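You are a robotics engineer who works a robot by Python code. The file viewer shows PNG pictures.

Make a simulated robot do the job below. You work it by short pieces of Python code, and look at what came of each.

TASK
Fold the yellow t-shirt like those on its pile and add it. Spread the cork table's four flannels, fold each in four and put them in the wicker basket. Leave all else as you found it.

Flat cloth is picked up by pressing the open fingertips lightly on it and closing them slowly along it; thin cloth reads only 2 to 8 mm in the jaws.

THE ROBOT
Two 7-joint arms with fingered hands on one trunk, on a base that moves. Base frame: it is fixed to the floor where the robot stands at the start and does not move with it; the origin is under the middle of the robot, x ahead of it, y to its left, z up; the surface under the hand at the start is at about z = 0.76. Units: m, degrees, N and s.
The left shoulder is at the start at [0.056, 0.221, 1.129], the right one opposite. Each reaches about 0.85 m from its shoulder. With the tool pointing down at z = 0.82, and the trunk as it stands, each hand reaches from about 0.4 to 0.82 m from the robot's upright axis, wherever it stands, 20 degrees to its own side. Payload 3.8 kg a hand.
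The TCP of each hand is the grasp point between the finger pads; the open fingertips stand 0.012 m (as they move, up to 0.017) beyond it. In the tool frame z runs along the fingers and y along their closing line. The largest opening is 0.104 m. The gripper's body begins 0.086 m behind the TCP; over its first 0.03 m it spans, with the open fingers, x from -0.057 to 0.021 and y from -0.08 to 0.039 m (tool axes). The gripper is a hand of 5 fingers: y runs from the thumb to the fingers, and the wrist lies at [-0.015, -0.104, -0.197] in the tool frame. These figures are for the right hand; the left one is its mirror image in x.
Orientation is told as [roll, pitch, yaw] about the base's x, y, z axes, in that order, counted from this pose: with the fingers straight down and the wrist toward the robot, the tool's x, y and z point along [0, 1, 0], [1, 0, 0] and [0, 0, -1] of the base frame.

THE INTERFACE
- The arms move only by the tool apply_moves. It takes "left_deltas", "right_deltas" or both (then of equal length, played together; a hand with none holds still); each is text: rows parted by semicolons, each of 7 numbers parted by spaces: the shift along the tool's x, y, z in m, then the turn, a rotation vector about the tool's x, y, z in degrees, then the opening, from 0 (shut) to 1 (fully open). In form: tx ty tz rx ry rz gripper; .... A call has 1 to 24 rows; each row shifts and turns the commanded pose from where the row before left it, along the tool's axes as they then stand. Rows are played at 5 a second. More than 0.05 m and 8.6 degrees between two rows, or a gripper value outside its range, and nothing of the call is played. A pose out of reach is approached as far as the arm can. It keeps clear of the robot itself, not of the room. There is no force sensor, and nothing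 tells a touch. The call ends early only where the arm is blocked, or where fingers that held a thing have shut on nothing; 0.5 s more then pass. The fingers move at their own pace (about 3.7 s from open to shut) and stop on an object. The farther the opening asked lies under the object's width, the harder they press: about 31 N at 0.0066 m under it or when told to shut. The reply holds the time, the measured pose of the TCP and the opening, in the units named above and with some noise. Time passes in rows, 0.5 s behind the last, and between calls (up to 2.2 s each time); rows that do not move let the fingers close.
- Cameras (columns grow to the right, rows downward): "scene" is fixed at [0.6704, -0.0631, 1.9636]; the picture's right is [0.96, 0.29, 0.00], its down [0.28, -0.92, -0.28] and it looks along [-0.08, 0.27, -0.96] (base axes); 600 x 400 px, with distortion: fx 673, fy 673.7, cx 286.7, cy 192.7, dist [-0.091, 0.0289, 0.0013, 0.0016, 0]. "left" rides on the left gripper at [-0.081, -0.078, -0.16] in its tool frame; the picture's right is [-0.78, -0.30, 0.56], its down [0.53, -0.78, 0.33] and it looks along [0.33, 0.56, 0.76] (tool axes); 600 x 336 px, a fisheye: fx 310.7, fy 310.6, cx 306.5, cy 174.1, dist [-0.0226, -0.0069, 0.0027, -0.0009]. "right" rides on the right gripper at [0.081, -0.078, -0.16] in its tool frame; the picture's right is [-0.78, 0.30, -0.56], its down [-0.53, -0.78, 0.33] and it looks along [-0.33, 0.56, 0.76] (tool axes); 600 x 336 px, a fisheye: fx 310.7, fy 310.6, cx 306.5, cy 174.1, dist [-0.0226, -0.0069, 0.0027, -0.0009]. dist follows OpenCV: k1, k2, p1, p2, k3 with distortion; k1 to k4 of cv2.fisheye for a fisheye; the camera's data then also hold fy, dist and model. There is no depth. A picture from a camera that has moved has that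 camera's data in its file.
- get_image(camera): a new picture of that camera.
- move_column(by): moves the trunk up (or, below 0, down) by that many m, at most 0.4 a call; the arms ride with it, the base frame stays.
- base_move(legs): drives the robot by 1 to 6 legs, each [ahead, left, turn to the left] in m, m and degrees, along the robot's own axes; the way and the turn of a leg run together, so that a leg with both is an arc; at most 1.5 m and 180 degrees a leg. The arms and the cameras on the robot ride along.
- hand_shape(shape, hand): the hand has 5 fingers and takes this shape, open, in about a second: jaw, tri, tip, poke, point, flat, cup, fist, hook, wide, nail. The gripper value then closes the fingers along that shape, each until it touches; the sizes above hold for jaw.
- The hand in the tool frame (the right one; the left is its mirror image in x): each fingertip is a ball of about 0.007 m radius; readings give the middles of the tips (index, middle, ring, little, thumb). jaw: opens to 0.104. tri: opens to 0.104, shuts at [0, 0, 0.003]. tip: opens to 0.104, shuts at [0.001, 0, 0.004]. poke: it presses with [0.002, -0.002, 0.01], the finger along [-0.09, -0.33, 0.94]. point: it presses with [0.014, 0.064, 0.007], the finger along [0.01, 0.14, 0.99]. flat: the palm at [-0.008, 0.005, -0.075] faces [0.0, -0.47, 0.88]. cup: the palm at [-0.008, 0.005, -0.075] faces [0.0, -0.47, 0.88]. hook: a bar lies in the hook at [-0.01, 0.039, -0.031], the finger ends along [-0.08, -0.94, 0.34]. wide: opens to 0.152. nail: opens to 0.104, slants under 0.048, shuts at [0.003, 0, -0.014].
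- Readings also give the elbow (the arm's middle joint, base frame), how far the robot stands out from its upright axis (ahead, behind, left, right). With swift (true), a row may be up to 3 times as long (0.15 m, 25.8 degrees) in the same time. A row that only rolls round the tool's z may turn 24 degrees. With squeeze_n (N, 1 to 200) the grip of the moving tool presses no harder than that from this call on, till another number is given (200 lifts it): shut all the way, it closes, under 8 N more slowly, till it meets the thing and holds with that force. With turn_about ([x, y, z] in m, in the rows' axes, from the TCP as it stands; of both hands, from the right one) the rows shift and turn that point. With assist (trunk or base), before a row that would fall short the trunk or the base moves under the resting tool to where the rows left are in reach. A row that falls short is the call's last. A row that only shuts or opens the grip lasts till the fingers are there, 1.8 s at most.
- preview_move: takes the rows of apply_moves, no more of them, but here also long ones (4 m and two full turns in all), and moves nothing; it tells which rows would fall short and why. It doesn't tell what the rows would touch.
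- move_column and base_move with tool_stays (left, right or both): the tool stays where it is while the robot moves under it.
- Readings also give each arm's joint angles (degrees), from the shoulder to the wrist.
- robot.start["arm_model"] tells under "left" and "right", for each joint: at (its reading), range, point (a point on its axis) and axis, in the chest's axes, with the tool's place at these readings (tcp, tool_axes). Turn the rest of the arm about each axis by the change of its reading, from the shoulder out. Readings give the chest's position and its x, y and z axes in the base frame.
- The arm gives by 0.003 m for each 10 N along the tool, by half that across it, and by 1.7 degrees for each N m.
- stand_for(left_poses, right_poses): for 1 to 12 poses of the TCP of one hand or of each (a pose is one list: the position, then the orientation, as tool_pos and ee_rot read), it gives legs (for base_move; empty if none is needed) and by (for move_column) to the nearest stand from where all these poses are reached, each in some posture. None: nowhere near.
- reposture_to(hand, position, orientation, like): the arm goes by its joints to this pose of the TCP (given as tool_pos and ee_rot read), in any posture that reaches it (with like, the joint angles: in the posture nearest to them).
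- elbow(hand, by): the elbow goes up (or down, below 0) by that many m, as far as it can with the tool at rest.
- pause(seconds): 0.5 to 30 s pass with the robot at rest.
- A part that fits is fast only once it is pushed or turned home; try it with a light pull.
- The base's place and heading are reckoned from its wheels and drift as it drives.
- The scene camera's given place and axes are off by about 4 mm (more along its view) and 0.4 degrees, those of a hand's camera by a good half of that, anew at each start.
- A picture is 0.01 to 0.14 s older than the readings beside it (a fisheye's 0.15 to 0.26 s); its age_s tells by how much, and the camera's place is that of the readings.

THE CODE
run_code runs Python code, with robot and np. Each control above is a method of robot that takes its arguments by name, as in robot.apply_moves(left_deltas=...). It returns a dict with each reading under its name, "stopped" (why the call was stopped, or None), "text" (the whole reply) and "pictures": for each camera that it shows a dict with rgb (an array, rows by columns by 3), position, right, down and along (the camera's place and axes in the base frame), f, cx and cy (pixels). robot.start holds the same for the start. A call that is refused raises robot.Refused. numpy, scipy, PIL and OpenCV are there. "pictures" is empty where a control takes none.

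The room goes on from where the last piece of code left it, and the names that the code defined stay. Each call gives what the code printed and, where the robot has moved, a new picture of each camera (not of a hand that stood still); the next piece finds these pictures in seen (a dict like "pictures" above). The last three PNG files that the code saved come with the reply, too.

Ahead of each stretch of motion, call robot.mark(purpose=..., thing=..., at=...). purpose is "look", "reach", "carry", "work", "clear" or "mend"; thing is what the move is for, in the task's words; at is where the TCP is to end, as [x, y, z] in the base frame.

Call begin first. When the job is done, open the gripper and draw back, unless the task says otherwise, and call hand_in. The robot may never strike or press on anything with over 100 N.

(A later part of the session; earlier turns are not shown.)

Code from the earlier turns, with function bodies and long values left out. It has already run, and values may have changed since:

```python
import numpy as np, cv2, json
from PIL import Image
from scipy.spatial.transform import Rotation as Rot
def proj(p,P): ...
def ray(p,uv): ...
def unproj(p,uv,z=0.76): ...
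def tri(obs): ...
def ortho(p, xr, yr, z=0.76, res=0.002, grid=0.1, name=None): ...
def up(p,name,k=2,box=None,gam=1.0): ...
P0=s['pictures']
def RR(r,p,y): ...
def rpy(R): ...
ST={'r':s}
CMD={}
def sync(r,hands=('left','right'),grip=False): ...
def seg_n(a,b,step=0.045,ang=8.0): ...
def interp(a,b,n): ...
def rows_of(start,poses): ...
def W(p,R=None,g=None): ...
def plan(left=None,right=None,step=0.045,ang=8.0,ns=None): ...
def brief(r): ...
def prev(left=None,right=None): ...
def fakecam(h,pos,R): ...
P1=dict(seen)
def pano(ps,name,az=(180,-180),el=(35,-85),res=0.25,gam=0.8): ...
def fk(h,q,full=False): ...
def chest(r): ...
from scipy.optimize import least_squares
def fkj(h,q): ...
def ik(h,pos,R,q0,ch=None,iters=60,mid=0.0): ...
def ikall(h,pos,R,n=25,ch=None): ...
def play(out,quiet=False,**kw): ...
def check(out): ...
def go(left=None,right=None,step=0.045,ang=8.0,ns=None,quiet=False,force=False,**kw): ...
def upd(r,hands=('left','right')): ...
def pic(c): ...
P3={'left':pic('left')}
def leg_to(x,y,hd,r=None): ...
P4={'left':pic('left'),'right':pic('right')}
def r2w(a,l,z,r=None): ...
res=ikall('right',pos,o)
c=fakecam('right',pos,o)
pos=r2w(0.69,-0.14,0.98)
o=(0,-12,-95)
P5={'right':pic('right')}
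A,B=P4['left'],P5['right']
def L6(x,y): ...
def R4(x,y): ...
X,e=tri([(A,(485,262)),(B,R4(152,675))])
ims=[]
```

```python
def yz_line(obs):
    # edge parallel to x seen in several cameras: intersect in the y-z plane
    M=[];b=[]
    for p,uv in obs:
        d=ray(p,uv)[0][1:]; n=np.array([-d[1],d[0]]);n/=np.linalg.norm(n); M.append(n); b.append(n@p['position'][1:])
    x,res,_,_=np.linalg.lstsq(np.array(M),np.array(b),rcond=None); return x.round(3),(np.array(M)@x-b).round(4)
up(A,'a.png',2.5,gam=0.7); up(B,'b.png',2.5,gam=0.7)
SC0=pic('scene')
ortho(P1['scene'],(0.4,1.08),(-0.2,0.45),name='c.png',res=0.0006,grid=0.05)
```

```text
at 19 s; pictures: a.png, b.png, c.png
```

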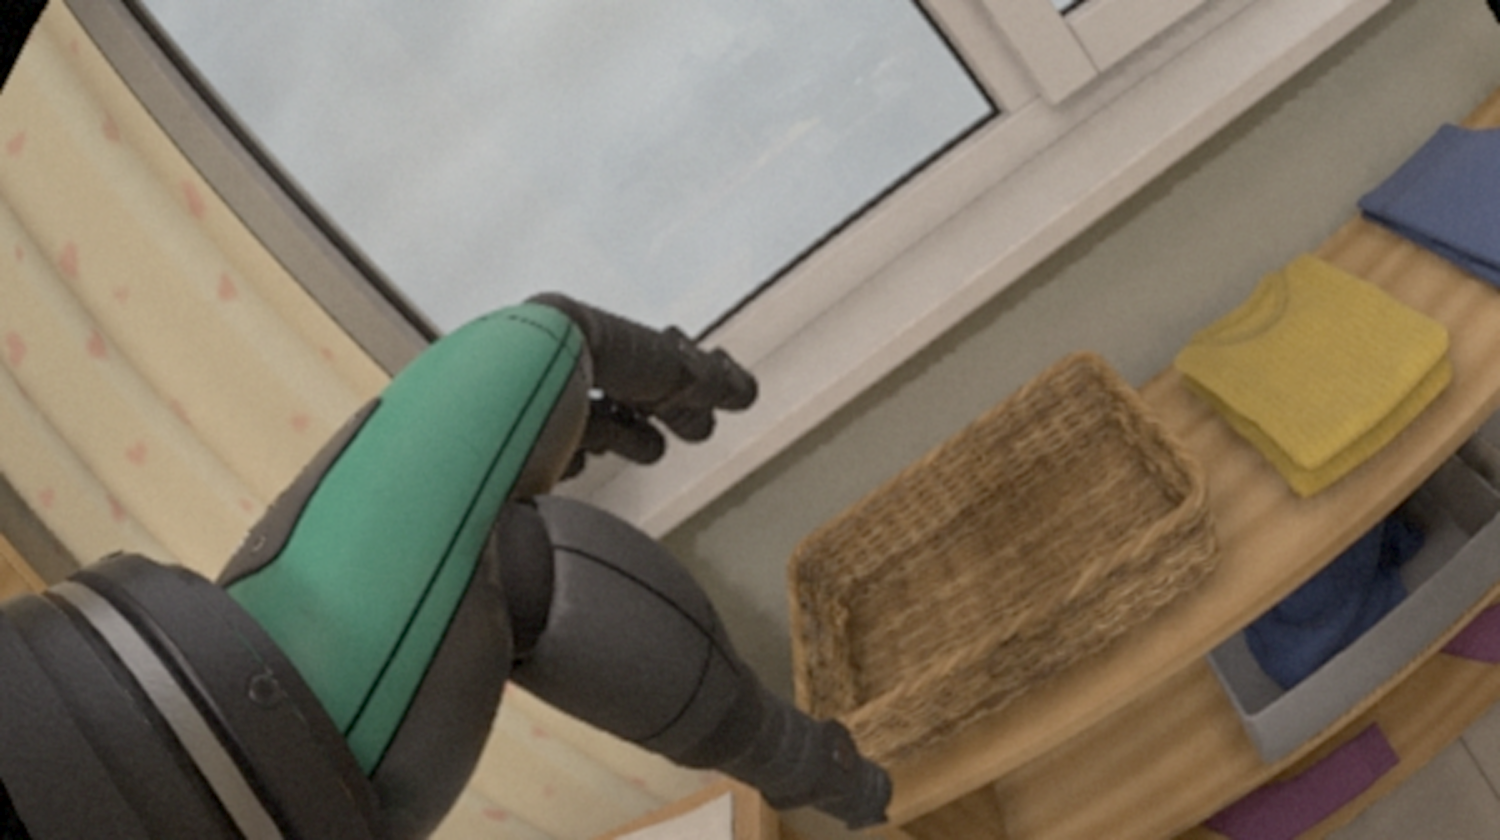

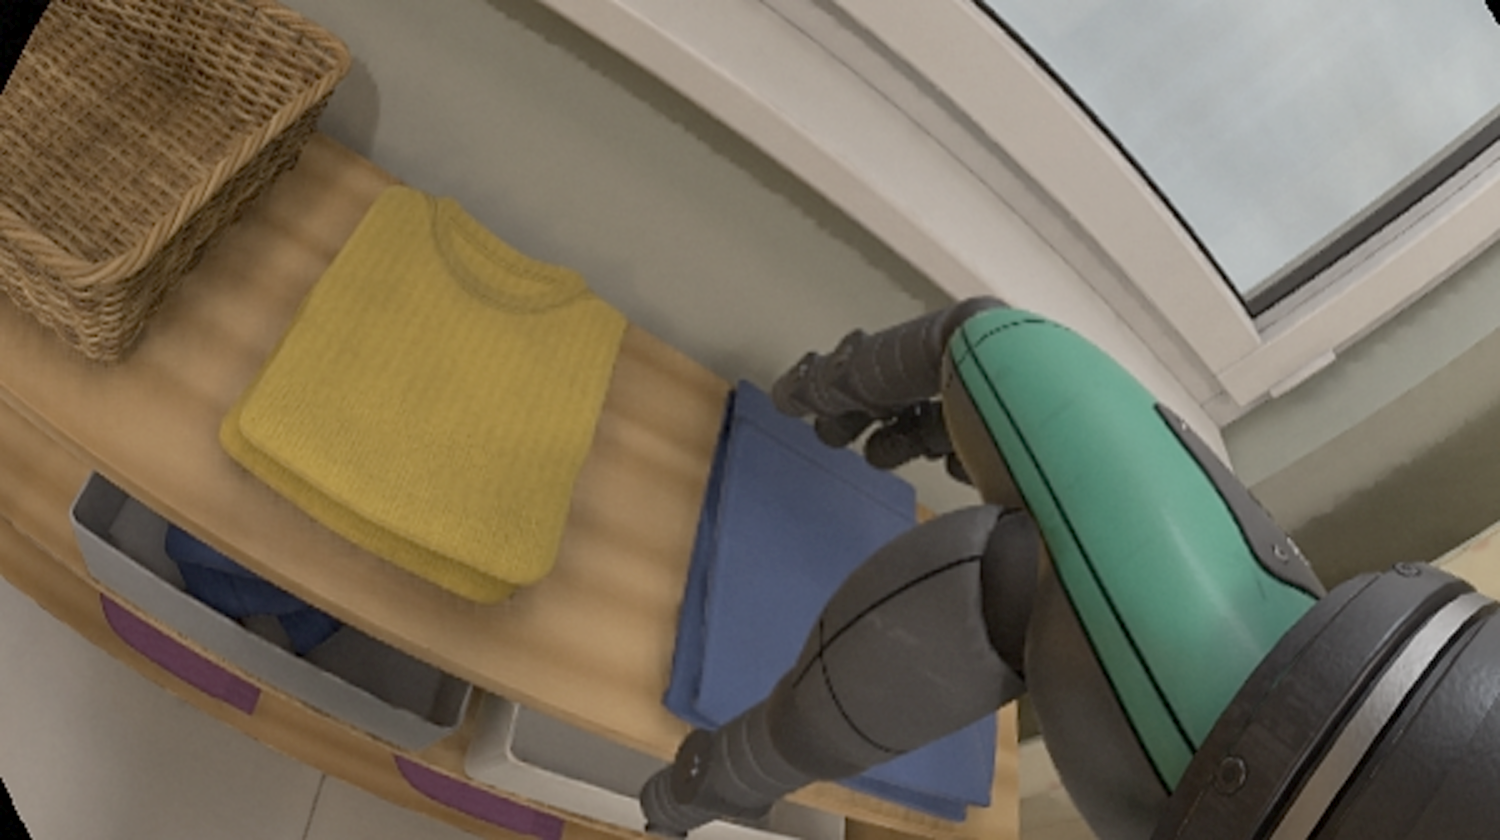

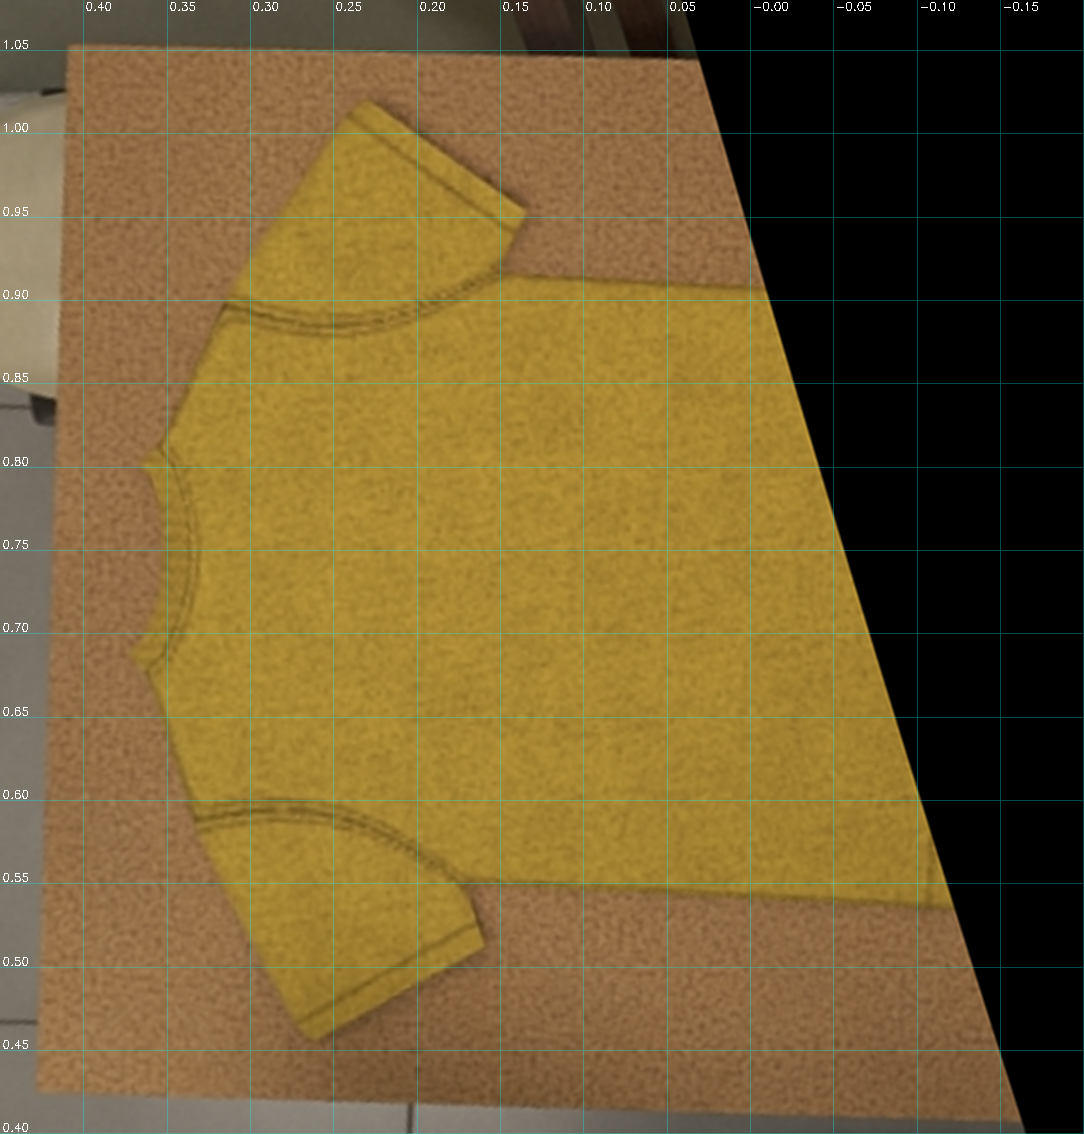

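```python
print('sill lower',yz_line([(A,(1000/2.5,276/2.5)),(B,(700/2.5,125/2.5)),(P4['right'],(60,60))]))
print('wall/shelf back',yz_line([(A,(1160/2.5,374/2.5)),(B,(680/2.5,358/2.5)),(P4['right'],(80,104))]))
print('shelf front',yz_line([(A,(1300/2.5,570/2.5)),(B,(400/2.5,640/2.5)),(P4['right'],(100,190))]))
print('basket rim',unproj(A,np.array([[1085,352],[790,560],[1205,490],[810,740]])/2.5,0.828).round(3))
print('basket foot',unproj(A,np.array([[1215,560],[885,760]])/2.5,0.735).round(3), unproj(B,np.array([[105,358]])/2.5,0.735).round(3))
S=P0['scene']
def o2s(x,y): return proj(S,[x,y,0.76])[0]
print(tri([(S,(240.5,102)),(P0['left'],(368,323))]))
print(tri([(S,(555,200.5)),(P0['left'],(264,33)),(P3['left'],(357.5,183))]))
print(tri([(S,o2s(0.456,0.260)),(P0['left'],(486,230))]))
print(tri([(S,o2s(0.513,0.160)),(P0['left'],(532,134)),(P0['right'],(34,97))]))
print(tri([(S,o2s(0.953,0.135)),(P3['left'],(452,152))]))
print(tri([(P0['right'],(313,53)),(P3['left'],(552,105))]))
ims=[ortho(p,(0.35,1.1),(-0.25,0.5),z=0.76,res=0.0015) for p in (S,P0['left'],P0['right'],P3['left'])]
Image.fromarray(np.vstack([np.hstack(ims[:2]),np.hstack(ims[2:])])).save('a.png')
```

```text
sill lower (array([-0.75 ,  0.969]), array([ 0.0102, -0.0122,  0.0021]))
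wall/shelf back (array([-0.797,  0.784]), array([ 0.0009, -0.002 ,  0.0012]))
shelf front (array([-0.548,  0.751]), array([-0.0007, -0.0006,  0.0012]))
basket rim [[-0.022 -0.836  0.828]
 [ 0.33  -0.829  0.828]
 [-0.019 -0.598  0.828]
 [ 0.324 -0.593  0.828]]
basket foot [[-0.007 -0.619  0.735]
 [ 0.311 -0.619  0.735]] [[-0.01  -0.607  0.735]]
(array([0.43658394, 0.41152202, 0.81252911]), [array([ 0.7, -3.9]), array([ 7. , -3.4])])
(array([1.05051875, 0.41147877, 0.77777574]), [array([ 2.2, -4.6]), array([ 2.4, -4.4]), array([0.8, 2.9])])
(array([0.46407708, 0.26824615, 0.76131851]), [array([ 5.4, -3. ]), array([9.9, 2.2])])
(array([0.52241699, 0.16446224, 0.76818069]), [array([ 5.4, -1.8]), array([8.2, 2.5]), array([-0.3, -0.3])])
(array([0.94752738, 0.1356765 , 0.78801973]), [array([ 1.3, -2.8]), array([ 2.1, -0.6])])
(array([ 0.89061324, -0.12706986,  0.78638263]), [array([ 1.1, -1.1]), array([0.6, 1.3])])
at 19 s; pictures: a.png
```

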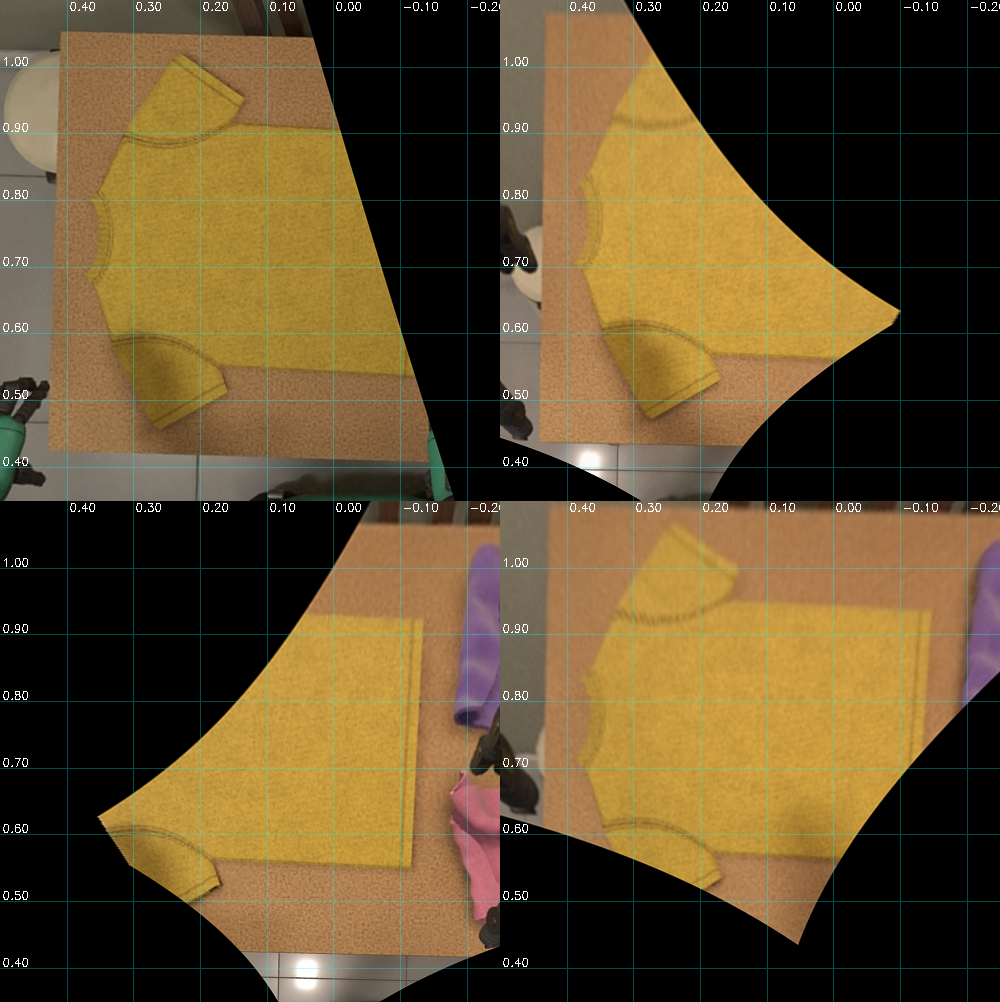

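```python
def hp(im,s1=1.0,s2=6):
    g=cv2.cvtColor(im,cv2.COLOR_RGB2GRAY).astype(np.float32); m=(im.sum(2)>0).astype(np.uint8)
    g=np.log(g+10); return cv2.GaussianBlur(g,(0,0),s1)-cv2.GaussianBlur(g,(0,0),s2), cv2.erode(m,np.ones((15,15),np.uint8))
def match(p,q,xr,yr,z=0.77,res=0.001,half=28,srch=28,stride=35,thr=0.5,zq=None):
    a,ma=hp(ortho(p,xr,yr,z,res,0),1.5); b,mb=hp(ortho(q,xr,yr,z,res,0),1.5); out=[]
    H,Wd=a.shape
    for r in range(half+srch,H-half-srch,stride):
        for c in range(half+srch,Wd-half-srch,stride):
            if ma[r-half:r+half,c-half:c+half].min()==0 or mb[r-half-8:r+half+8,c-half-8:c+half+8].min()==0: continue
            M=cv2.matchTemplate(b[r-half-srch:r+half+srch,c-half-srch:c+half+srch],a[r-half:r+half,c-half:c+half],cv2.TM_CCOEFF_NORMED)
            i,j=np.unravel_index(M.argmax(),M.shape); v=M[i,j]
            if v<thr or i in(0,M.shape[0]-1) or j in(0,M.shape[1]-1): continue
            M2=M.copy(); M2[max(0,i-5):i+6,max(0,j-5):j+6]=-1
            if M2.max()>0.8*v: continue
            di=0.5*(M[i-1,j]-M[i+1,j])/(M[i-1,j]-2*v+M[i+1,j]); dj=0.5*(M[i,j-1]-M[i,j+1])/(M[i,j-1]-2*v+M[i,j+1])
            Xa=np.array([xr[1]-r*res,yr[1]-c*res,z]); Xb=Xa-np.array([(i+di-srch)*res,(j+dj-srch)*res,0])
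            out.append((proj(p,Xa)[0],proj(q,Xb)[0],Xa,Xb,v))
    return out
IM={'S':('scene',P1['scene']),'L0':('left',P0['left']),'R0':('right',P0['right']),'L3':('left',P3['left']),'R1':('right',P1['right'])}
MT={}
for a,b in(('S','L0'),('S','R0'),('S','L3'),('L0','L3'),('R0','L3'),('L0','R0'),('R0','R1')):
    m=match(IM[a][1],IM[b][1],(0.37,1.1),(-0.5,0.48),thr=0.4); MT[a,b]=m
    if m: d=np.array([x[3]-x[2] for x in m]); print(a,b,len(m),np.median(d,0).round(4),d.std(0).round(4))
```

```text
S L0 101 [0.0128 0.0169 0.    ] [0.0018 0.0016 0.    ]
S R0 65 [0.0077 0.0078 0.    ] [0.001 0.001 0.   ]
S L3 103 [0.0205 0.01   0.    ] [0.003  0.0017 0.    ]
L0 L3 78 [ 0.0069 -0.007   0.    ] [0.0034 0.0009 0.    ]
R0 L3 63 [ 0.0114 -0.0012  0.    ] [0.0028 0.0043 0.    ]
L0 R0 23 [-0.0064 -0.0087  0.    ] [0.0002 0.0011 0.    ]
R0 R1 5 [-0.0094  0.0067  0.    ] [0.0026 0.0147 0.    ]
at 19 s; pictures: none, as the robot has not moved
```

```python
def adj(p,v):
    q=dict(p); R=np.array([p['right'],p['down'],p['along']]).T
    q['position']=p['position']+R@v[:3]; R2=R@Rot.from_rotvec(v[3:6]).as_matrix()
    q['right'],q['down'],q['along']=R2.T; return q
def isyellow(p,uv):
    u,v=np.round(uv).astype(int); c=p['rgb'][max(0,v-2):v+3,max(0,u-2):u+3].reshape(-1,3).mean(0); return c[1]/c[0]>0.74 and c[2]/c[0]<0.45
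names=list(IM); cams=['scene','left','right']
DAT=[]
for (a,b),m in MT.items():
    if len(m)>10: DAT.append((a,b,np.array([x[0] for x in m]),np.array([x[1] for x in m]),np.array([isyellow(IM[a][1],x[0]) for x in m])))
def build(x):
    out={}
    for i,n in enumerate(names):
        c,p=IM[n]; v=x[6*cams.index(c):6*cams.index(c)+6].copy()
        if c!='scene': v=v+x[20+6*i:26+6*i]
        out[n]=adj(p,v)
    return out
sig=np.r_[[.004,.004,.007],np.radians([.4]*3),[.0025]*3,np.radians([.25]*3),[.0025]*3,np.radians([.25]*3),0.02,0.003,np.tile(np.r_[[.002]*3,np.radians([.2]*3)],len(names))]
def resid(x):
    C=build(x); r=[x/sig]
    for a,b,ua,ub,yl in DAT:
        z=0.76+x[18]+yl*(0.004+x[19]); r.append(((unproj(C[a],ua,z)-unproj(C[b],ub,z))[:,:2]/0.0015).ravel())
    return np.concatenate(r)
sol=least_squares(resid,np.zeros(len(sig)),loss='soft_l1',x_scale=sig); x=sol.x
cov=np.linalg.inv(sol.jac.T@sol.jac)
print('table z',0.76+x[18],'+-',cov[18,18]**.5,'shirt',0.004+x[19],'+-',cov[19,19]**.5,'rms',np.sqrt(np.mean(resid(x)[len(x):]**2))*1.5)
for i,c in enumerate(cams): print(c,(x[6*i:6*i+3]*1000).round(1),np.degrees(x[6*i+3:6*i+6]).round(2))
print((x[20:]/sig[20:]).round(1))
CAL={c:x[6*i:6*i+6].copy() for i,c in enumerate(cams)}
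C=build(x); ZT=0.76+x[18]
ims=[ortho(C[n],(0.35,1.1),(-0.25,0.5),z=ZT+0.003,res=0.0015) for n in ('S','L0','R0','L3')]
Image.fromarray(np.vstack([np.hstack(ims[:2]),np.hstack(ims[2:])])).save('a.png')
```

```text
table z 0.7633210684872249 +- 0.003997193935992154 shirt 0.003185218988292221 +- 0.00032696021118528606 rms 0.9193747886112651
scene [ 2.4 -3.8  0.8] [ 0.13  0.35 -0.17]
left [ 3.   0.  -1.8] [-0.24  0.18  0.45]
right [-0.7 -0.6  0.6] [-0.25 -0.16  0.06]
[-0.  -0.  -0.   0.  -0.  -0.   0.6  0.1 -1.1  0.4  0.8  0.5 -0.2 -0.2
  0.2 -0.7 -0.5  0.2  0.1 -0.1  0.3 -3.1 -0.2  0.2  0.   0.   0.   0.
  0.   0. ]
at 19 s; pictures: a.png
```

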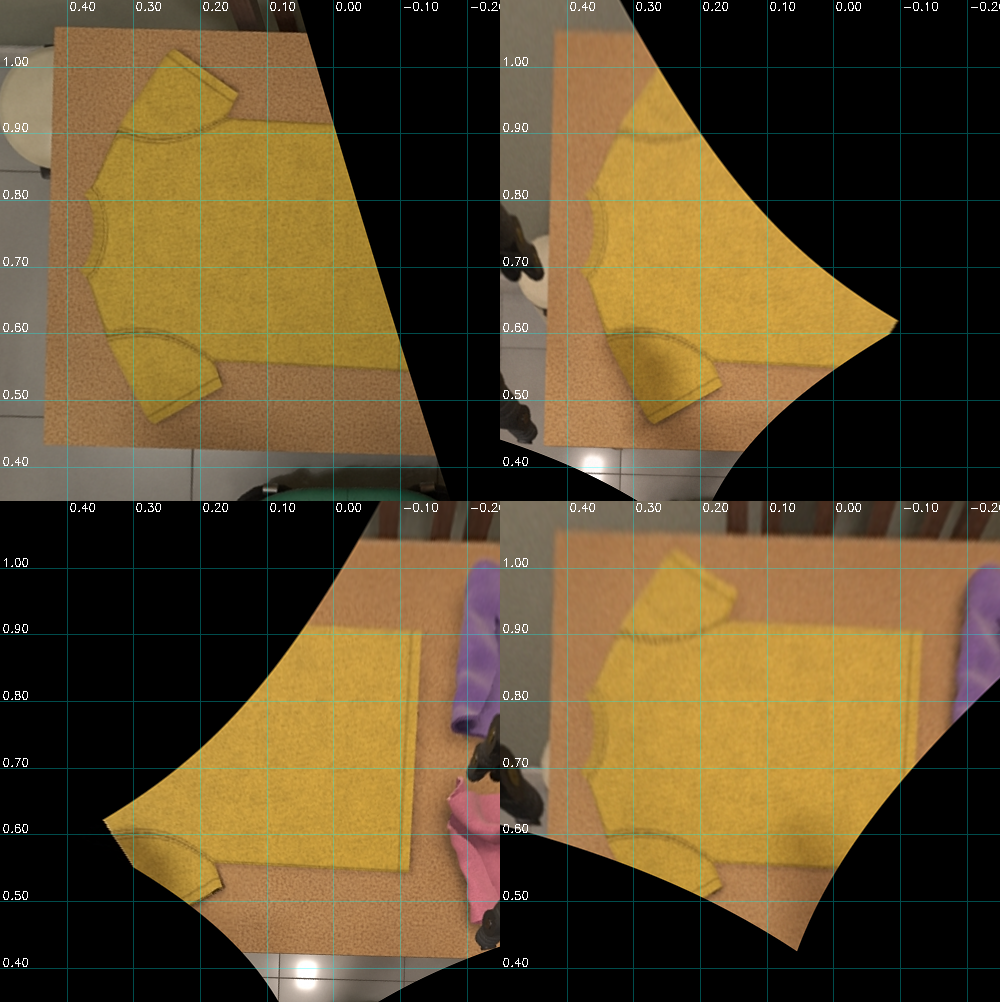

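```python
def pic(c): return adj(robot.get_image(camera=c)['pictures'][c],CAL[c])
def ymask(im):
    f=cv2.GaussianBlur(im.astype(np.float32),(0,0),1.5)+1
    return ((f[...,1]/f[...,0]>0.72)&(f[...,2]/f[...,0]<0.42)&(f[...,0]>60)).astype(np.uint8)
xr,yr,res=(0.35,1.1),(-0.25,0.5),0.001
iS=ortho(C['S'],xr,yr,ZT+0.003,res,0); iR=ortho(C['R0'],xr,yr,ZT+0.003,res,0)
comb=iS.copy(); mm=cv2.dilate((iS.sum(2)==0).astype(np.uint8),np.ones((7,7)))>0; comb[mm]=iR[mm]
m=cv2.morphologyEx(ymask(comb),cv2.MORPH_OPEN,np.ones((5,5)))
cn=max(cv2.findContours(m,cv2.RETR_EXTERNAL,cv2.CHAIN_APPROX_NONE)[0],key=cv2.contourArea)
ap=cv2.approxPolyDP(cn,4,True)[:,0]
SH=np.c_[xr[1]-ap[:,1]*res,yr[1]-ap[:,0]*res]; print(SH.round(3))
cv2.polylines(comb,[ap],True,(255,0,0),1); Image.fromarray(comb).save('a.png')
```

```text
[[ 1.026  0.244]
 [ 0.926  0.315]
 [ 0.825  0.361]
 [ 0.812  0.373]
 [ 0.759  0.36 ]
 [ 0.727  0.364]
 [ 0.693  0.38 ]
 [ 0.673  0.366]
 [ 0.573  0.334]
 [ 0.471  0.28 ]
 [ 0.464  0.264]
 [ 0.516  0.171]
 [ 0.528  0.166]
 [ 0.557  0.175]
 [ 0.543 -0.112]
 [ 0.903 -0.132]
 [ 0.908 -0.125]
 [ 0.925  0.155]
 [ 0.963  0.143]
 [ 1.024  0.228]]
at 19 s; pictures: a.png
```

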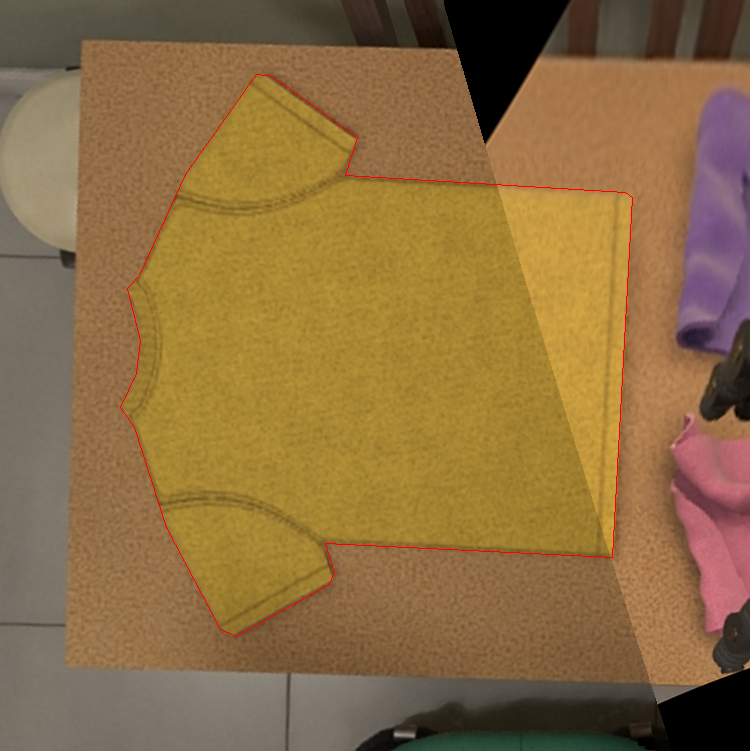

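```python
O=np.array([0.725,-0.122]); PH=-3.16
def sw(u,v,z,O=O,ph=PH):
    a=np.radians(ph); return np.array([O[0]+u*np.cos(a)-v*np.sin(a),O[1]+u*np.sin(a)+v*np.cos(a),z])
def vchest(x,y,hd,c=(0.017,0,1.135),pit=9.27):
    Rz=Rot.from_euler('z',hd,degrees=True).as_matrix()
    return np.array([x,y,0])+Rz@np.array(c),Rz@Rot.from_euler('y',pit,degrees=True).as_matrix()
def margins(h,poses,ch,n=10):
    out=[]
    for p,o in poses:
        res=ikall(h,p,o,n=n,ch=ch); out.append((round(res[0][0]),res[0][1].round().astype(int).tolist()) if res else None)
    return out
z=0.775
for bx in (0.04,0.10):
    ch=vchest(bx,0.07,-3)
    print(bx,'L',margins('left',[(sw(-0.25,0.365,z),(0,0,-3)),(sw(-0.09,0.365,0.92),(0,0,-3)),(sw(0.05,0.365,z+.02),(0,20,-3))],ch))
    print(bx,'R',margins('right',[(sw(-0.16,0.02,z),(0,0,-3)),(sw(-0.04,0.02,z+.02),(0,20,-3))],ch))
ch=vchest(0.22,0.06,-3)
print('L',margins('left',[(sw(0.25,0.365,z),(0,0,-3)),(sw(-0.05,0.365,z+.02),(0,-20,-3))],ch))
print('R',margins('right',[(sw(0.16,0.02,z),(0,0,-3)),(sw(0.04,0.02,z+.02),(0,-20,-3))],ch))
```

```text
0.04 L [(16, [40, 67, -57, 128, 26, -66, 65]), (34, [64, 45, -47, 100, 44, -81, 40]), None]
0.04 R [(35, [37, 34, -42, 109, 18, -78, 46]), (36, [71, 15, -52, 52, 43, -79, 27])]
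0.1 L [(5, [30, 74, -55, 139, 20, -67, 72]), (22, [45, 40, -26, 115, 34, -93, 35]), (31, [72, 8, -25, 35, 24, -77, 7])]
0.1 R [(23, [35, 45, -49, 121, 19, -78, 57]), (36, [72, 31, -68, 76, 55, -79, 42])]
L [None, (11, [37, 71, -63, 133, -5, -59, 84])]
R [(53, [84, 30, -93, 70, 50, -51, 57]), (29, [17, 22, -26, 115, -8, -62, 37])]
at 19 s; pictures: none, as the robot has not moved
```

```python
robot.mark(purpose="reach",thing="yellow t-shirt",at=list(sw(-0.25,0.365,0.86)))
L=leg_to(0.08,0.07,-3); print(L)
r=upd(robot.base_move(legs=[L]))
Q={c:pic(c) for c in('left','right','scene')}
```

```text
[0.15824421142048906, 0.05476989477950332, 95.10000000000002]
t 23.7 stopped: None | base [0.0776, 0.0706, -3.4] trunk [-0.208, 0.249]
  left [0.5715, 0.2916, 1.1195] [0.1, -30.1, 1.3] w 0.1037 q [-7.9, 98.0, 41.5, 142.1, 52.5, -68.8, 70.5]
  right [0.758, -0.1078, 0.9795] [0.0, -12.0, -0.1] w 0.1037 q [117.4, 36.3, -111.6, 85.6, 63.3, -48.8, 61.3]
at 24 s; pictures: scene, right, left
```

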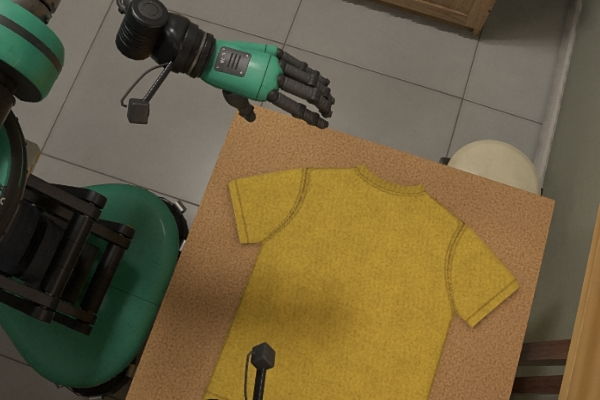

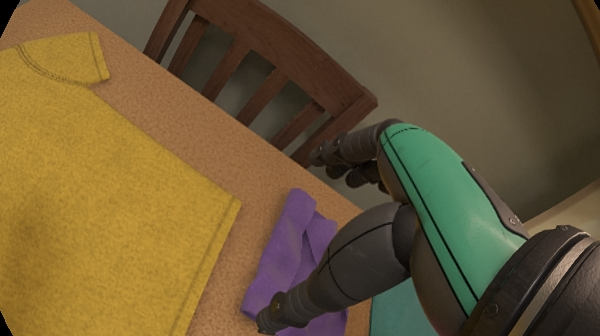

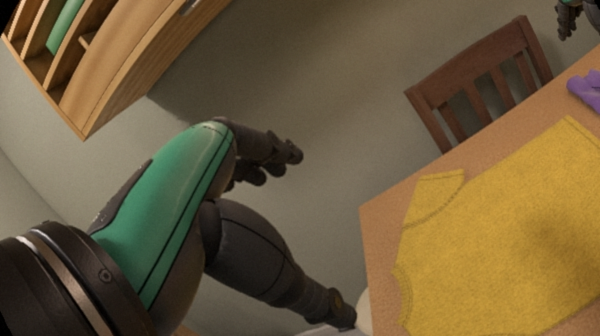

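```python
SREF=C['S']
def fit2d(m):
    a=np.array([x[2][:2] for x in m]); b=np.array([x[3][:2] for x in m]); keep=np.ones(len(a),bool)
    for _ in range(4):
        ca,cb=a[keep].mean(0),b[keep].mean(0); H=(a[keep]-ca).T@(b[keep]-cb); th=np.arctan2(H[0,1]-H[1,0],H[0,0]+H[1,1])
        R=np.array([[np.cos(th),-np.sin(th)],[np.sin(th),np.cos(th)]]); e=np.linalg.norm((a-ca)@R.T+cb-b,axis=1); keep=e<max(0.002,2.5*np.median(e))
    sc=np.sqrt(((b[keep]-cb)**2).sum()/((a[keep]-ca)**2).sum())
    return dict(n=int(keep.sum()),at=ca.round(3),shift=(cb-ca).round(4),rot=round(np.degrees(th),2),scale=round(sc,4),err=round(float(np.median(e)),4))
for h in('left','right'):
    m=match(SREF,Q[h],(0.37,1.1),(-0.2,0.48),z=ZT+0.003,thr=0.4,srch=35); print(h,fit2d(m) if len(m)>3 else len(m))
prev(left=[W(sw(-0.25,0.365,0.85),(0,0,-3))],right=[W(sw(-0.16,0.022,0.85),(0,0,-3))])
```

```text
left {'n': 91, 'at': array([0.815, 0.209]), 'shift': array([0.0079, 0.0082]), 'rot': np.float64(0.47), 'scale': np.float64(1.0065), 'err': 0.0012}
right {'n': 50, 'at': array([0.886, 0.151]), 'shift': array([0.0043, 0.0117]), 'rot': np.float64(0.44), 'scale': np.float64(1.0095), 'err': 0.0014}
left hand would fall short: row 1 (row 1: joint 4 at its end (1 is at the shoulder); short by 0.245 m and 26.0 degrees; another posture of the arm reaches the last pose; with assist the robot looks for a place from which the rows are in reach)
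left fingertips at the last pose, as now bent (base frame): [[0.553, 0.247, 0.848], [0.554, 0.264, 0.847], [0.556, 0.281, 0.851], [0.554, 0.296, 0.87], [0.436, 0.259, 0.849]]
right fingertips at the last pose, as now bent (base frame): [[0.624, -0.088, 0.847], [0.624, -0.105, 0.846], [0.623, -0.122, 0.85], [0.62, -0.136, 0.869], [0.507, -0.087, 0.848]]
at 24 s; pictures: scene
```

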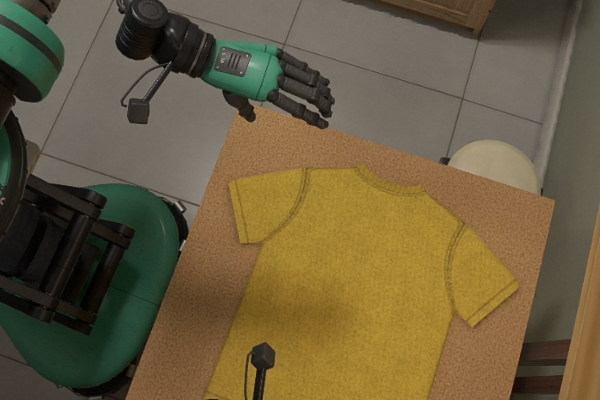

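```python
DR=dict(at=np.array([0.85,0.18]),shift=np.array([0.004,0.010]),rot=0.45)
def s2o(p):
    p=np.array(p,float); a=np.radians(DR['rot']); R=np.array([[np.cos(a),-np.sin(a)],[np.sin(a),np.cos(a)]])
    p[:2]=R@(p[:2]-DR['at'])+DR['at']+DR['shift']; return p
def so(u,v,z): return s2o(sw(u,v,z))
YW=PH+DR['rot']
robot.mark(purpose="reach",thing="yellow t-shirt",at=list(so(-0.255,0.365,0.83)))
r=go(left=[W((0.60,0.28,0.98),(0,-10,0),0.35),W(so(-0.255,0.365,0.83),(0,0,YW),0.35)],
     right=[W((0.66,-0.09,0.92),(0,-5,0),0.35),W(so(-0.165,0.022,0.83),(0,0,YW),0.35)],step=0.035)
print(r['text'])
```

```text
t 26.5 stopped: None | base [0.0776, 0.0706, -3.5] trunk [-0.208, 0.249]
  left [0.4934, 0.264, 0.83] [0.2, -0.1, -2.8] w 0.0374 q [-40.6, 111.7, 25.0, 141.4, 34.5, -56.0, 91.4]
  right [0.5666, -0.0836, 0.8306] [-0.1, 0.0, -2.8] w 0.0374 q [110.1, 47.6, -119.5, 120.3, 44.9, -61.3, 89.1]
t: 26.5
left_tool_pos: [0.4934, 0.264, 0.83]
left_ee_rot: [0.2, -0.1, -2.8]
left_width: 0.0374
left_shape: jaw
left_fingertips: [[-0.0066, 0.0248, 0.004], [0.011, 0.025, 0.0036], [0.0266, 0.0255, -0.0003], [0.0433, 0.0284, -0.0117], [0.0005, -0.0261, 0.0025]]
left_joint angles: [-40.6, 111.7, 25.0, 141.4, 34.5, -56.0, 91.4]
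left_elbow: [0.271, 0.548, 1.1851]
right_tool_pos: [0.5666, -0.0836, 0.8306]
right_ee_rot: [-0.1, 0.0, -2.8]
right_width: 0.0374
right_shape: jaw
right_fingertips: [[0.0056, 0.0247, 0.0039], [-0.011, 0.0247, 0.0042], [-0.0266, 0.0265, -0.0008], [-0.0433, 0.0289, -0.0116], [0.0002, -0.0256, 0.0024]]
right_joint angles: [110.1, 47.6, -119.5, 120.3, 44.9, -61.3, 89.1]
right_elbow: [0.322, -0.364, 1.1541]
left joints allow a turn about the tool's z of: [40.0, -90.0]
right joints allow a turn about the tool's z of: [110.0, -40.0]
trunk travel left (down, up): [-0.208, 0.249]
robot x, y, heading: [0.0776, 0.0706, -3.5]
stands out: [0.56, 0.39, 0.56, 0.49]
chest position: [0.0939, 0.07, 1.134]
chest axes: [[0.9849, -0.0597, -0.1622], [0.0605, 0.9982, -0.0002], [0.1619, -0.0097, 0.9868]]
at 27 s; pictures: scene, right, left
```

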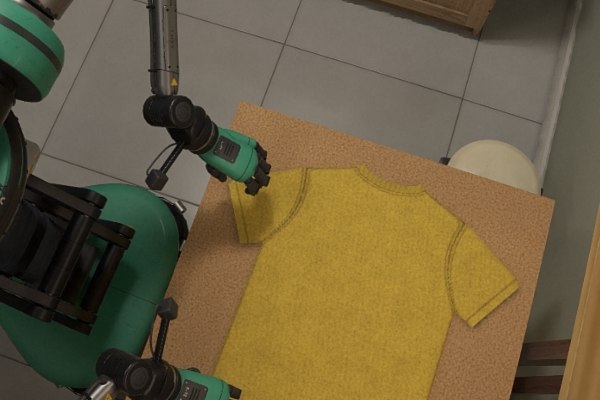

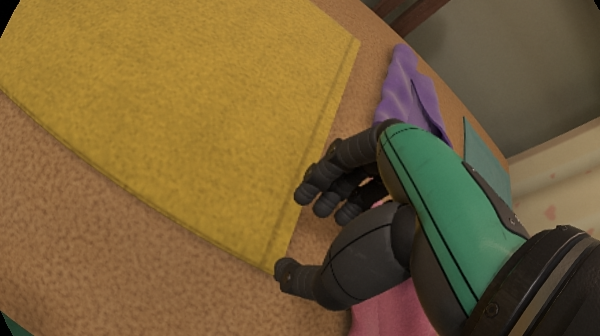

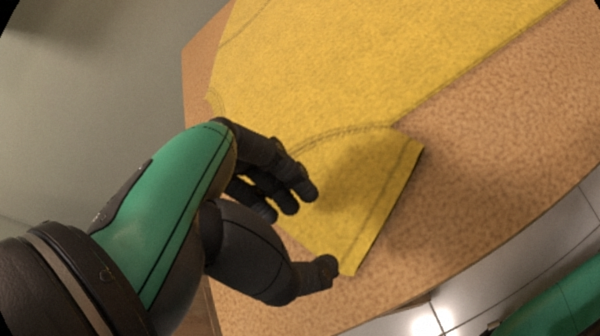

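```python
def tips(h,pose=None,r=None):
    r=r or ST['r']; p,R=(pose[0],pose[1]) if pose else (np.array(r[h+'_tool_pos']),RR(*r[h+'_ee_rot']))
    return p+np.array(r[h+'_fingertips'])@R.T
def view(p,c,half=0.12,z=None,res=0.0004,pts=None,grid=0.02,gam=0.85):
    z=ZT+0.003 if z is None else z
    xr=(c[0]-half,c[0]+half); yr=(c[1]-half,c[1]+half)
    im=ortho(p,xr,yr,z,res,grid); im=(255*(im/255.)**gam).astype(np.uint8)
    if pts is not None:
        for q in pts: cv2.circle(im,(int((yr[1]-q[1])/res),int((xr[1]-q[0])/res)),max(2,int(0.007/res)),(255,0,0),1)
    return im
def save(ims,name='a.png'):
    if isinstance(ims,list):
        H=max(i.shape[0] for i in ims); ims=np.hstack([np.pad(i,((0,H-i.shape[0]),(0,4),(0,0))) for i in ims])
    Image.fromarray(ims).save(name)
Q2={c:pic(c) for c in('left','right','scene')}
for h in('left','right'):
    m=match(SREF,Q2[h],(0.37,1.0),(-0.2,0.48),z=ZT+0.003,thr=0.4,srch=35,stride=25); print(h,fit2d(m) if len(m)>3 else len(m))
save([view(Q2[h],CMD[h][0],pts=tips(h)) for h in('left','right')])
for h in('left','right'): print(proj(Q2[h],tips(h)).round())
```

```text
left {'n': 95, 'at': array([0.681, 0.214]), 'shift': array([0.0079, 0.0062]), 'rot': np.float64(-0.13), 'scale': np.float64(1.0152), 'err': 0.0024}
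right {'n': 38, 'at': array([0.645, 0.037]), 'shift': array([0.0053, 0.0087]), 'rot': np.float64(0.38), 'scale': np.float64(1.0104), 'err': 0.0007}
[[306. 195.]
 [286. 207.]
 [266. 216.]
 [238. 220.]
 [321. 268.]]
[[304. 196.]
 [323. 208.]
 [345. 215.]
 [373. 220.]
 [287. 268.]]
at 27 s; pictures: a.png
```

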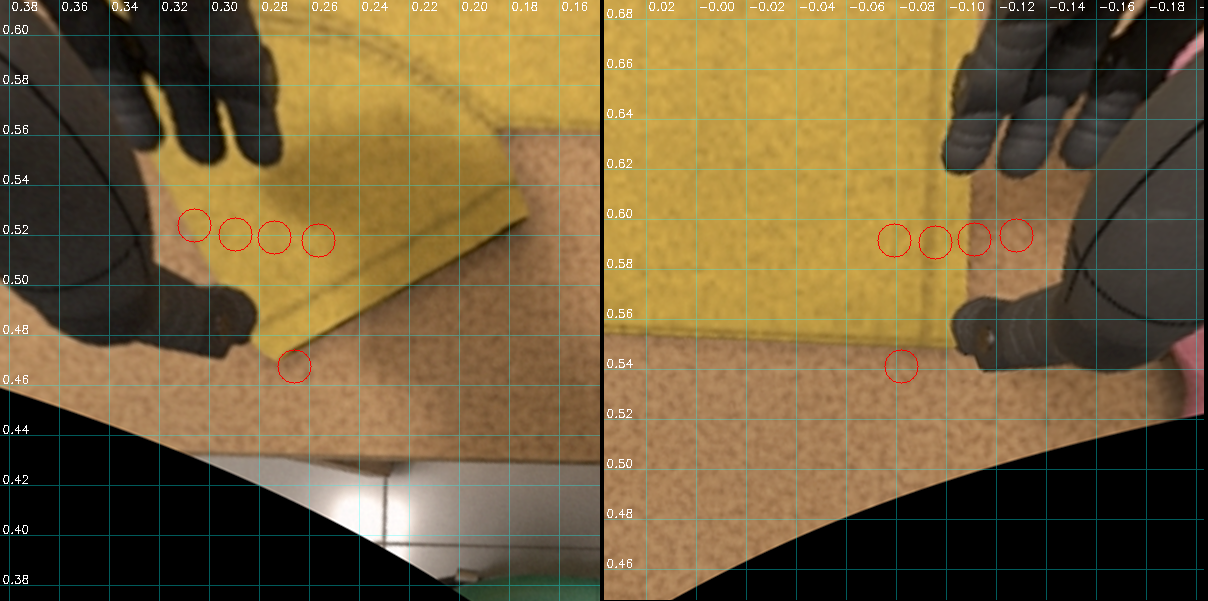

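```python
ZT=0.766
pl=CMD['left'][0]+[0.014,0.004,0]; pr=CMD['right'][0]+[0.012,-0.002,0]
def Z(p,z): return np.array([p[0],p[1],z])
o=(0,-1.5,YW)
r=go(left=[W(Z(pl,0.792),o),W(Z(pl,0.777))],right=[W(Z(pr,0.792),o),W(Z(pr,0.777))],step=[0.03,0.006])
def dev():
    r=ST['r']
    for h in('left','right'): print(h,'meas-cmd mm',((np.array(r[h+'_tool_pos'])-CMD[h][0])*1000).round(1),'w',r[h+'_width'],r[h+'_fingertips'])
dev()
```

```text
t 28.1 stopped: None | base [0.0776, 0.0706, -3.5] trunk [-0.208, 0.249]
  left [0.5076, 0.2673, 0.777] [-0.1, -1.3, -2.8] w 0.0374 q [-52.1, 118.9, 25.3, 134.3, 21.7, -51.5, 103.7]
  right [0.5788, -0.085, 0.7776] [-0.2, -1.4, -2.8] w 0.0377 q [103.2, 44.2, -121.6, 114.4, 35.7, -57.6, 94.1]
left meas-cmd mm [-0.3 -0.4  0. ] w 0.0374 [[-0.0066, 0.0248, 0.004], [0.011, 0.025, 0.0036], [0.0266, 0.0255, -0.0003], [0.0433, 0.0284, -0.0117], [0.0005, -0.0261, 0.0025]]
right meas-cmd mm [-0.8  0.2  0.6] w 0.0377 [[0.0056, 0.0247, 0.0039], [-0.011, 0.0247, 0.0042], [-0.0266, 0.0265, -0.0008], [-0.0433, 0.0289, -0.0116], [0.0002, -0.0256, 0.0024]]
at 28 s; pictures: scene, right, left
```

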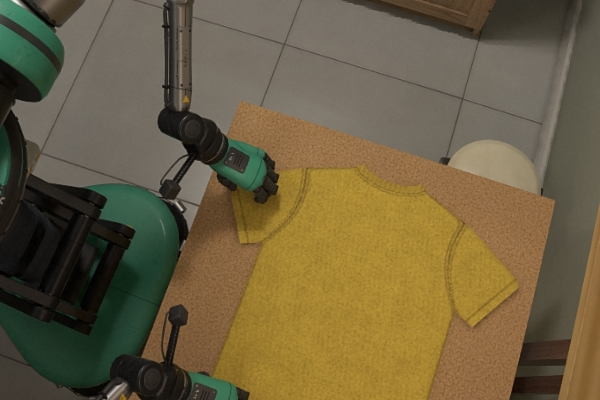

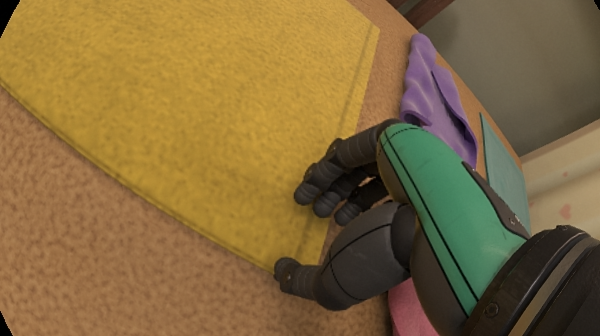

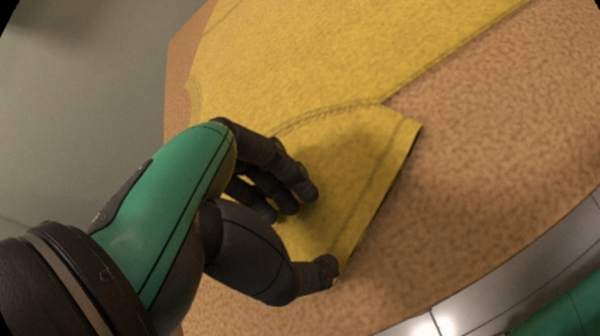

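```python
Q3={c:pic(c) for c in('left','right')}
def height(p,q,c,half=0.2,z=None):
    z=ZT if z is None else z
    m=match(p,q,(c[0]-half,c[0]+half),(c[1]-half,c[1]+half),z=z,res=0.0006,half=24,srch=20,stride=30,thr=0.6); Y=[];K=[]
    for ua,ub,Xa,Xb,v in m:
        X,e=tri([(p,ua),(q,ub)])
        if abs(X[2]-z)<0.03: (Y if isyellow(p,ua) else K).append(X[2])
    return [(len(a),np.round(np.median(a),4),np.round(np.std(a),4)) if a else None for a in (K,Y)]
for h in('left','right'): print(h,height(Q2[h],Q3[h],CMD[h][0]))
up(Q3['left'],'a.png',4,box=(230,100,450,320))
```

```text
left [(31, np.float64(0.7586), np.float64(0.0044)), (53, np.float64(0.7593), np.float64(0.0023))]
right [(9, np.float64(0.7736), np.float64(0.0207)), (97, np.float64(0.7651), np.float64(0.0067))]
at 28 s; pictures: a.png
```

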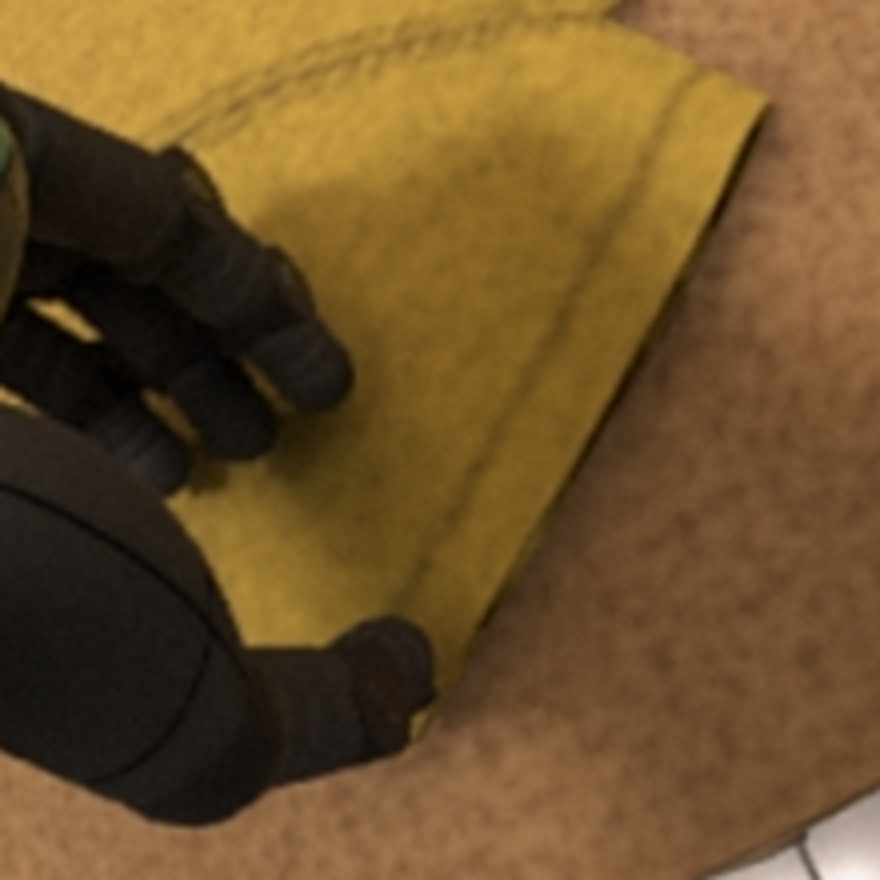

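```python
r=go(left=[W(Z(pl,0.773))],right=[W(Z(pr,0.773))]); dev()
```

```text
t 28.8 stopped: None | base [0.0775, 0.0706, -3.5] trunk [-0.208, 0.249]
  left [0.5073, 0.2672, 0.7762] [-0.1, -1.4, -2.8] w 0.0377 q [-52.7, 119.2, 25.6, 133.9, 21.5, -51.5, 104.0]
  right [0.5791, -0.0848, 0.7773] [-0.1, -1.5, -2.9] w 0.0374 q [102.9, 44.1, -121.4, 114.0, 35.7, -57.4, 94.0]
left meas-cmd mm [-0.6 -0.5  3.2] w 0.0377 [[-0.0066, 0.0248, 0.004], [0.011, 0.025, 0.0036], [0.0266, 0.0255, -0.0003], [0.0433, 0.0284, -0.0117], [0.0005, -0.0261, 0.0025]]
right meas-cmd mm [-0.5  0.4  4.3] w 0.0374 [[0.0056, 0.0247, 0.0039], [-0.011, 0.0247, 0.0042], [-0.0266, 0.0265, -0.0008], [-0.0433, 0.0289, -0.0116], [0.0002, -0.0256, 0.0024]]
at 29 s; pictures: scene
```

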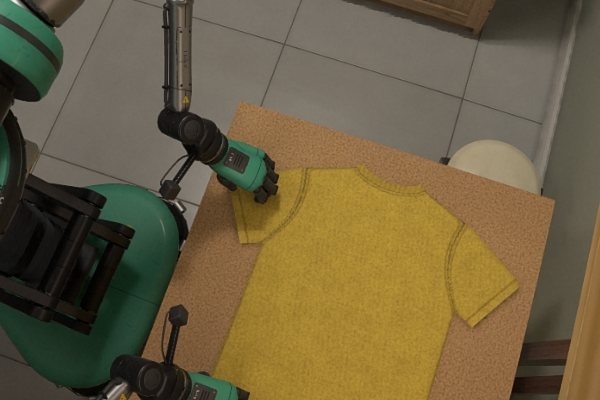

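```python
def pinch(hs,zs,keep=1.0,gend=0.0,hold=2,**kw):
    # close along the surface; keep=+1: fingers stay put, -1: thumb stays put, 0: symmetric
    out={}; n=max(int(np.ceil(max(CMD[h][2] for h in hs)*0.104/0.005)),1)
    for h in hs:
        p,R,g=CMD[h]; y=R[:,1].copy(); y[2]=0; y/=np.linalg.norm(y); k=keep[h] if isinstance(keep,dict) else keep
        out[h]=[]
        for i in range(1,n+1):
            gi=g+(gend-g)*i/n; q=p+y*k*max(0,min(g-gi,g-0.03))*0.104/2; q[2]=zs[h]; out[h].append([q,R,gi])
        out[h]+= [out[h][-1]]*hold
    r=play(out,quiet=True,**kw); dev(); return r
r=pinch(('left','right'),{'left':0.7748,'right':0.7758})
Q4={c:pic(c) for c in('left','right')}
save([cv2.resize(Q4[h]['rgb'][110:330,200:420],None,fx=3,fy=3,interpolation=cv2.INTER_CUBIC) for h in('left','right')])
```

```text
left meas-cmd mm [ 0.1 -1.5  2.1] w 0.001 [[-0.0071, 0.0129, 0.0045], [0.0098, -0.0004, -0.0008], [0.0276, 0.0039, 0.0001], [0.0428, 0.0051, -0.0123], [-0.0022, 0.0095, -0.0041]]
right meas-cmd mm [-1.3  0.8  2. ] w 0.0034 [[0.0037, 0.0089, 0.0038], [-0.0107, 0.009, 0.0031], [-0.0272, 0.0042, 0.0006], [-0.0421, 0.0059, -0.012], [0.0001, 0.0056, -0.0027]]
at 34 s; pictures: scene, right, left, a.png
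```

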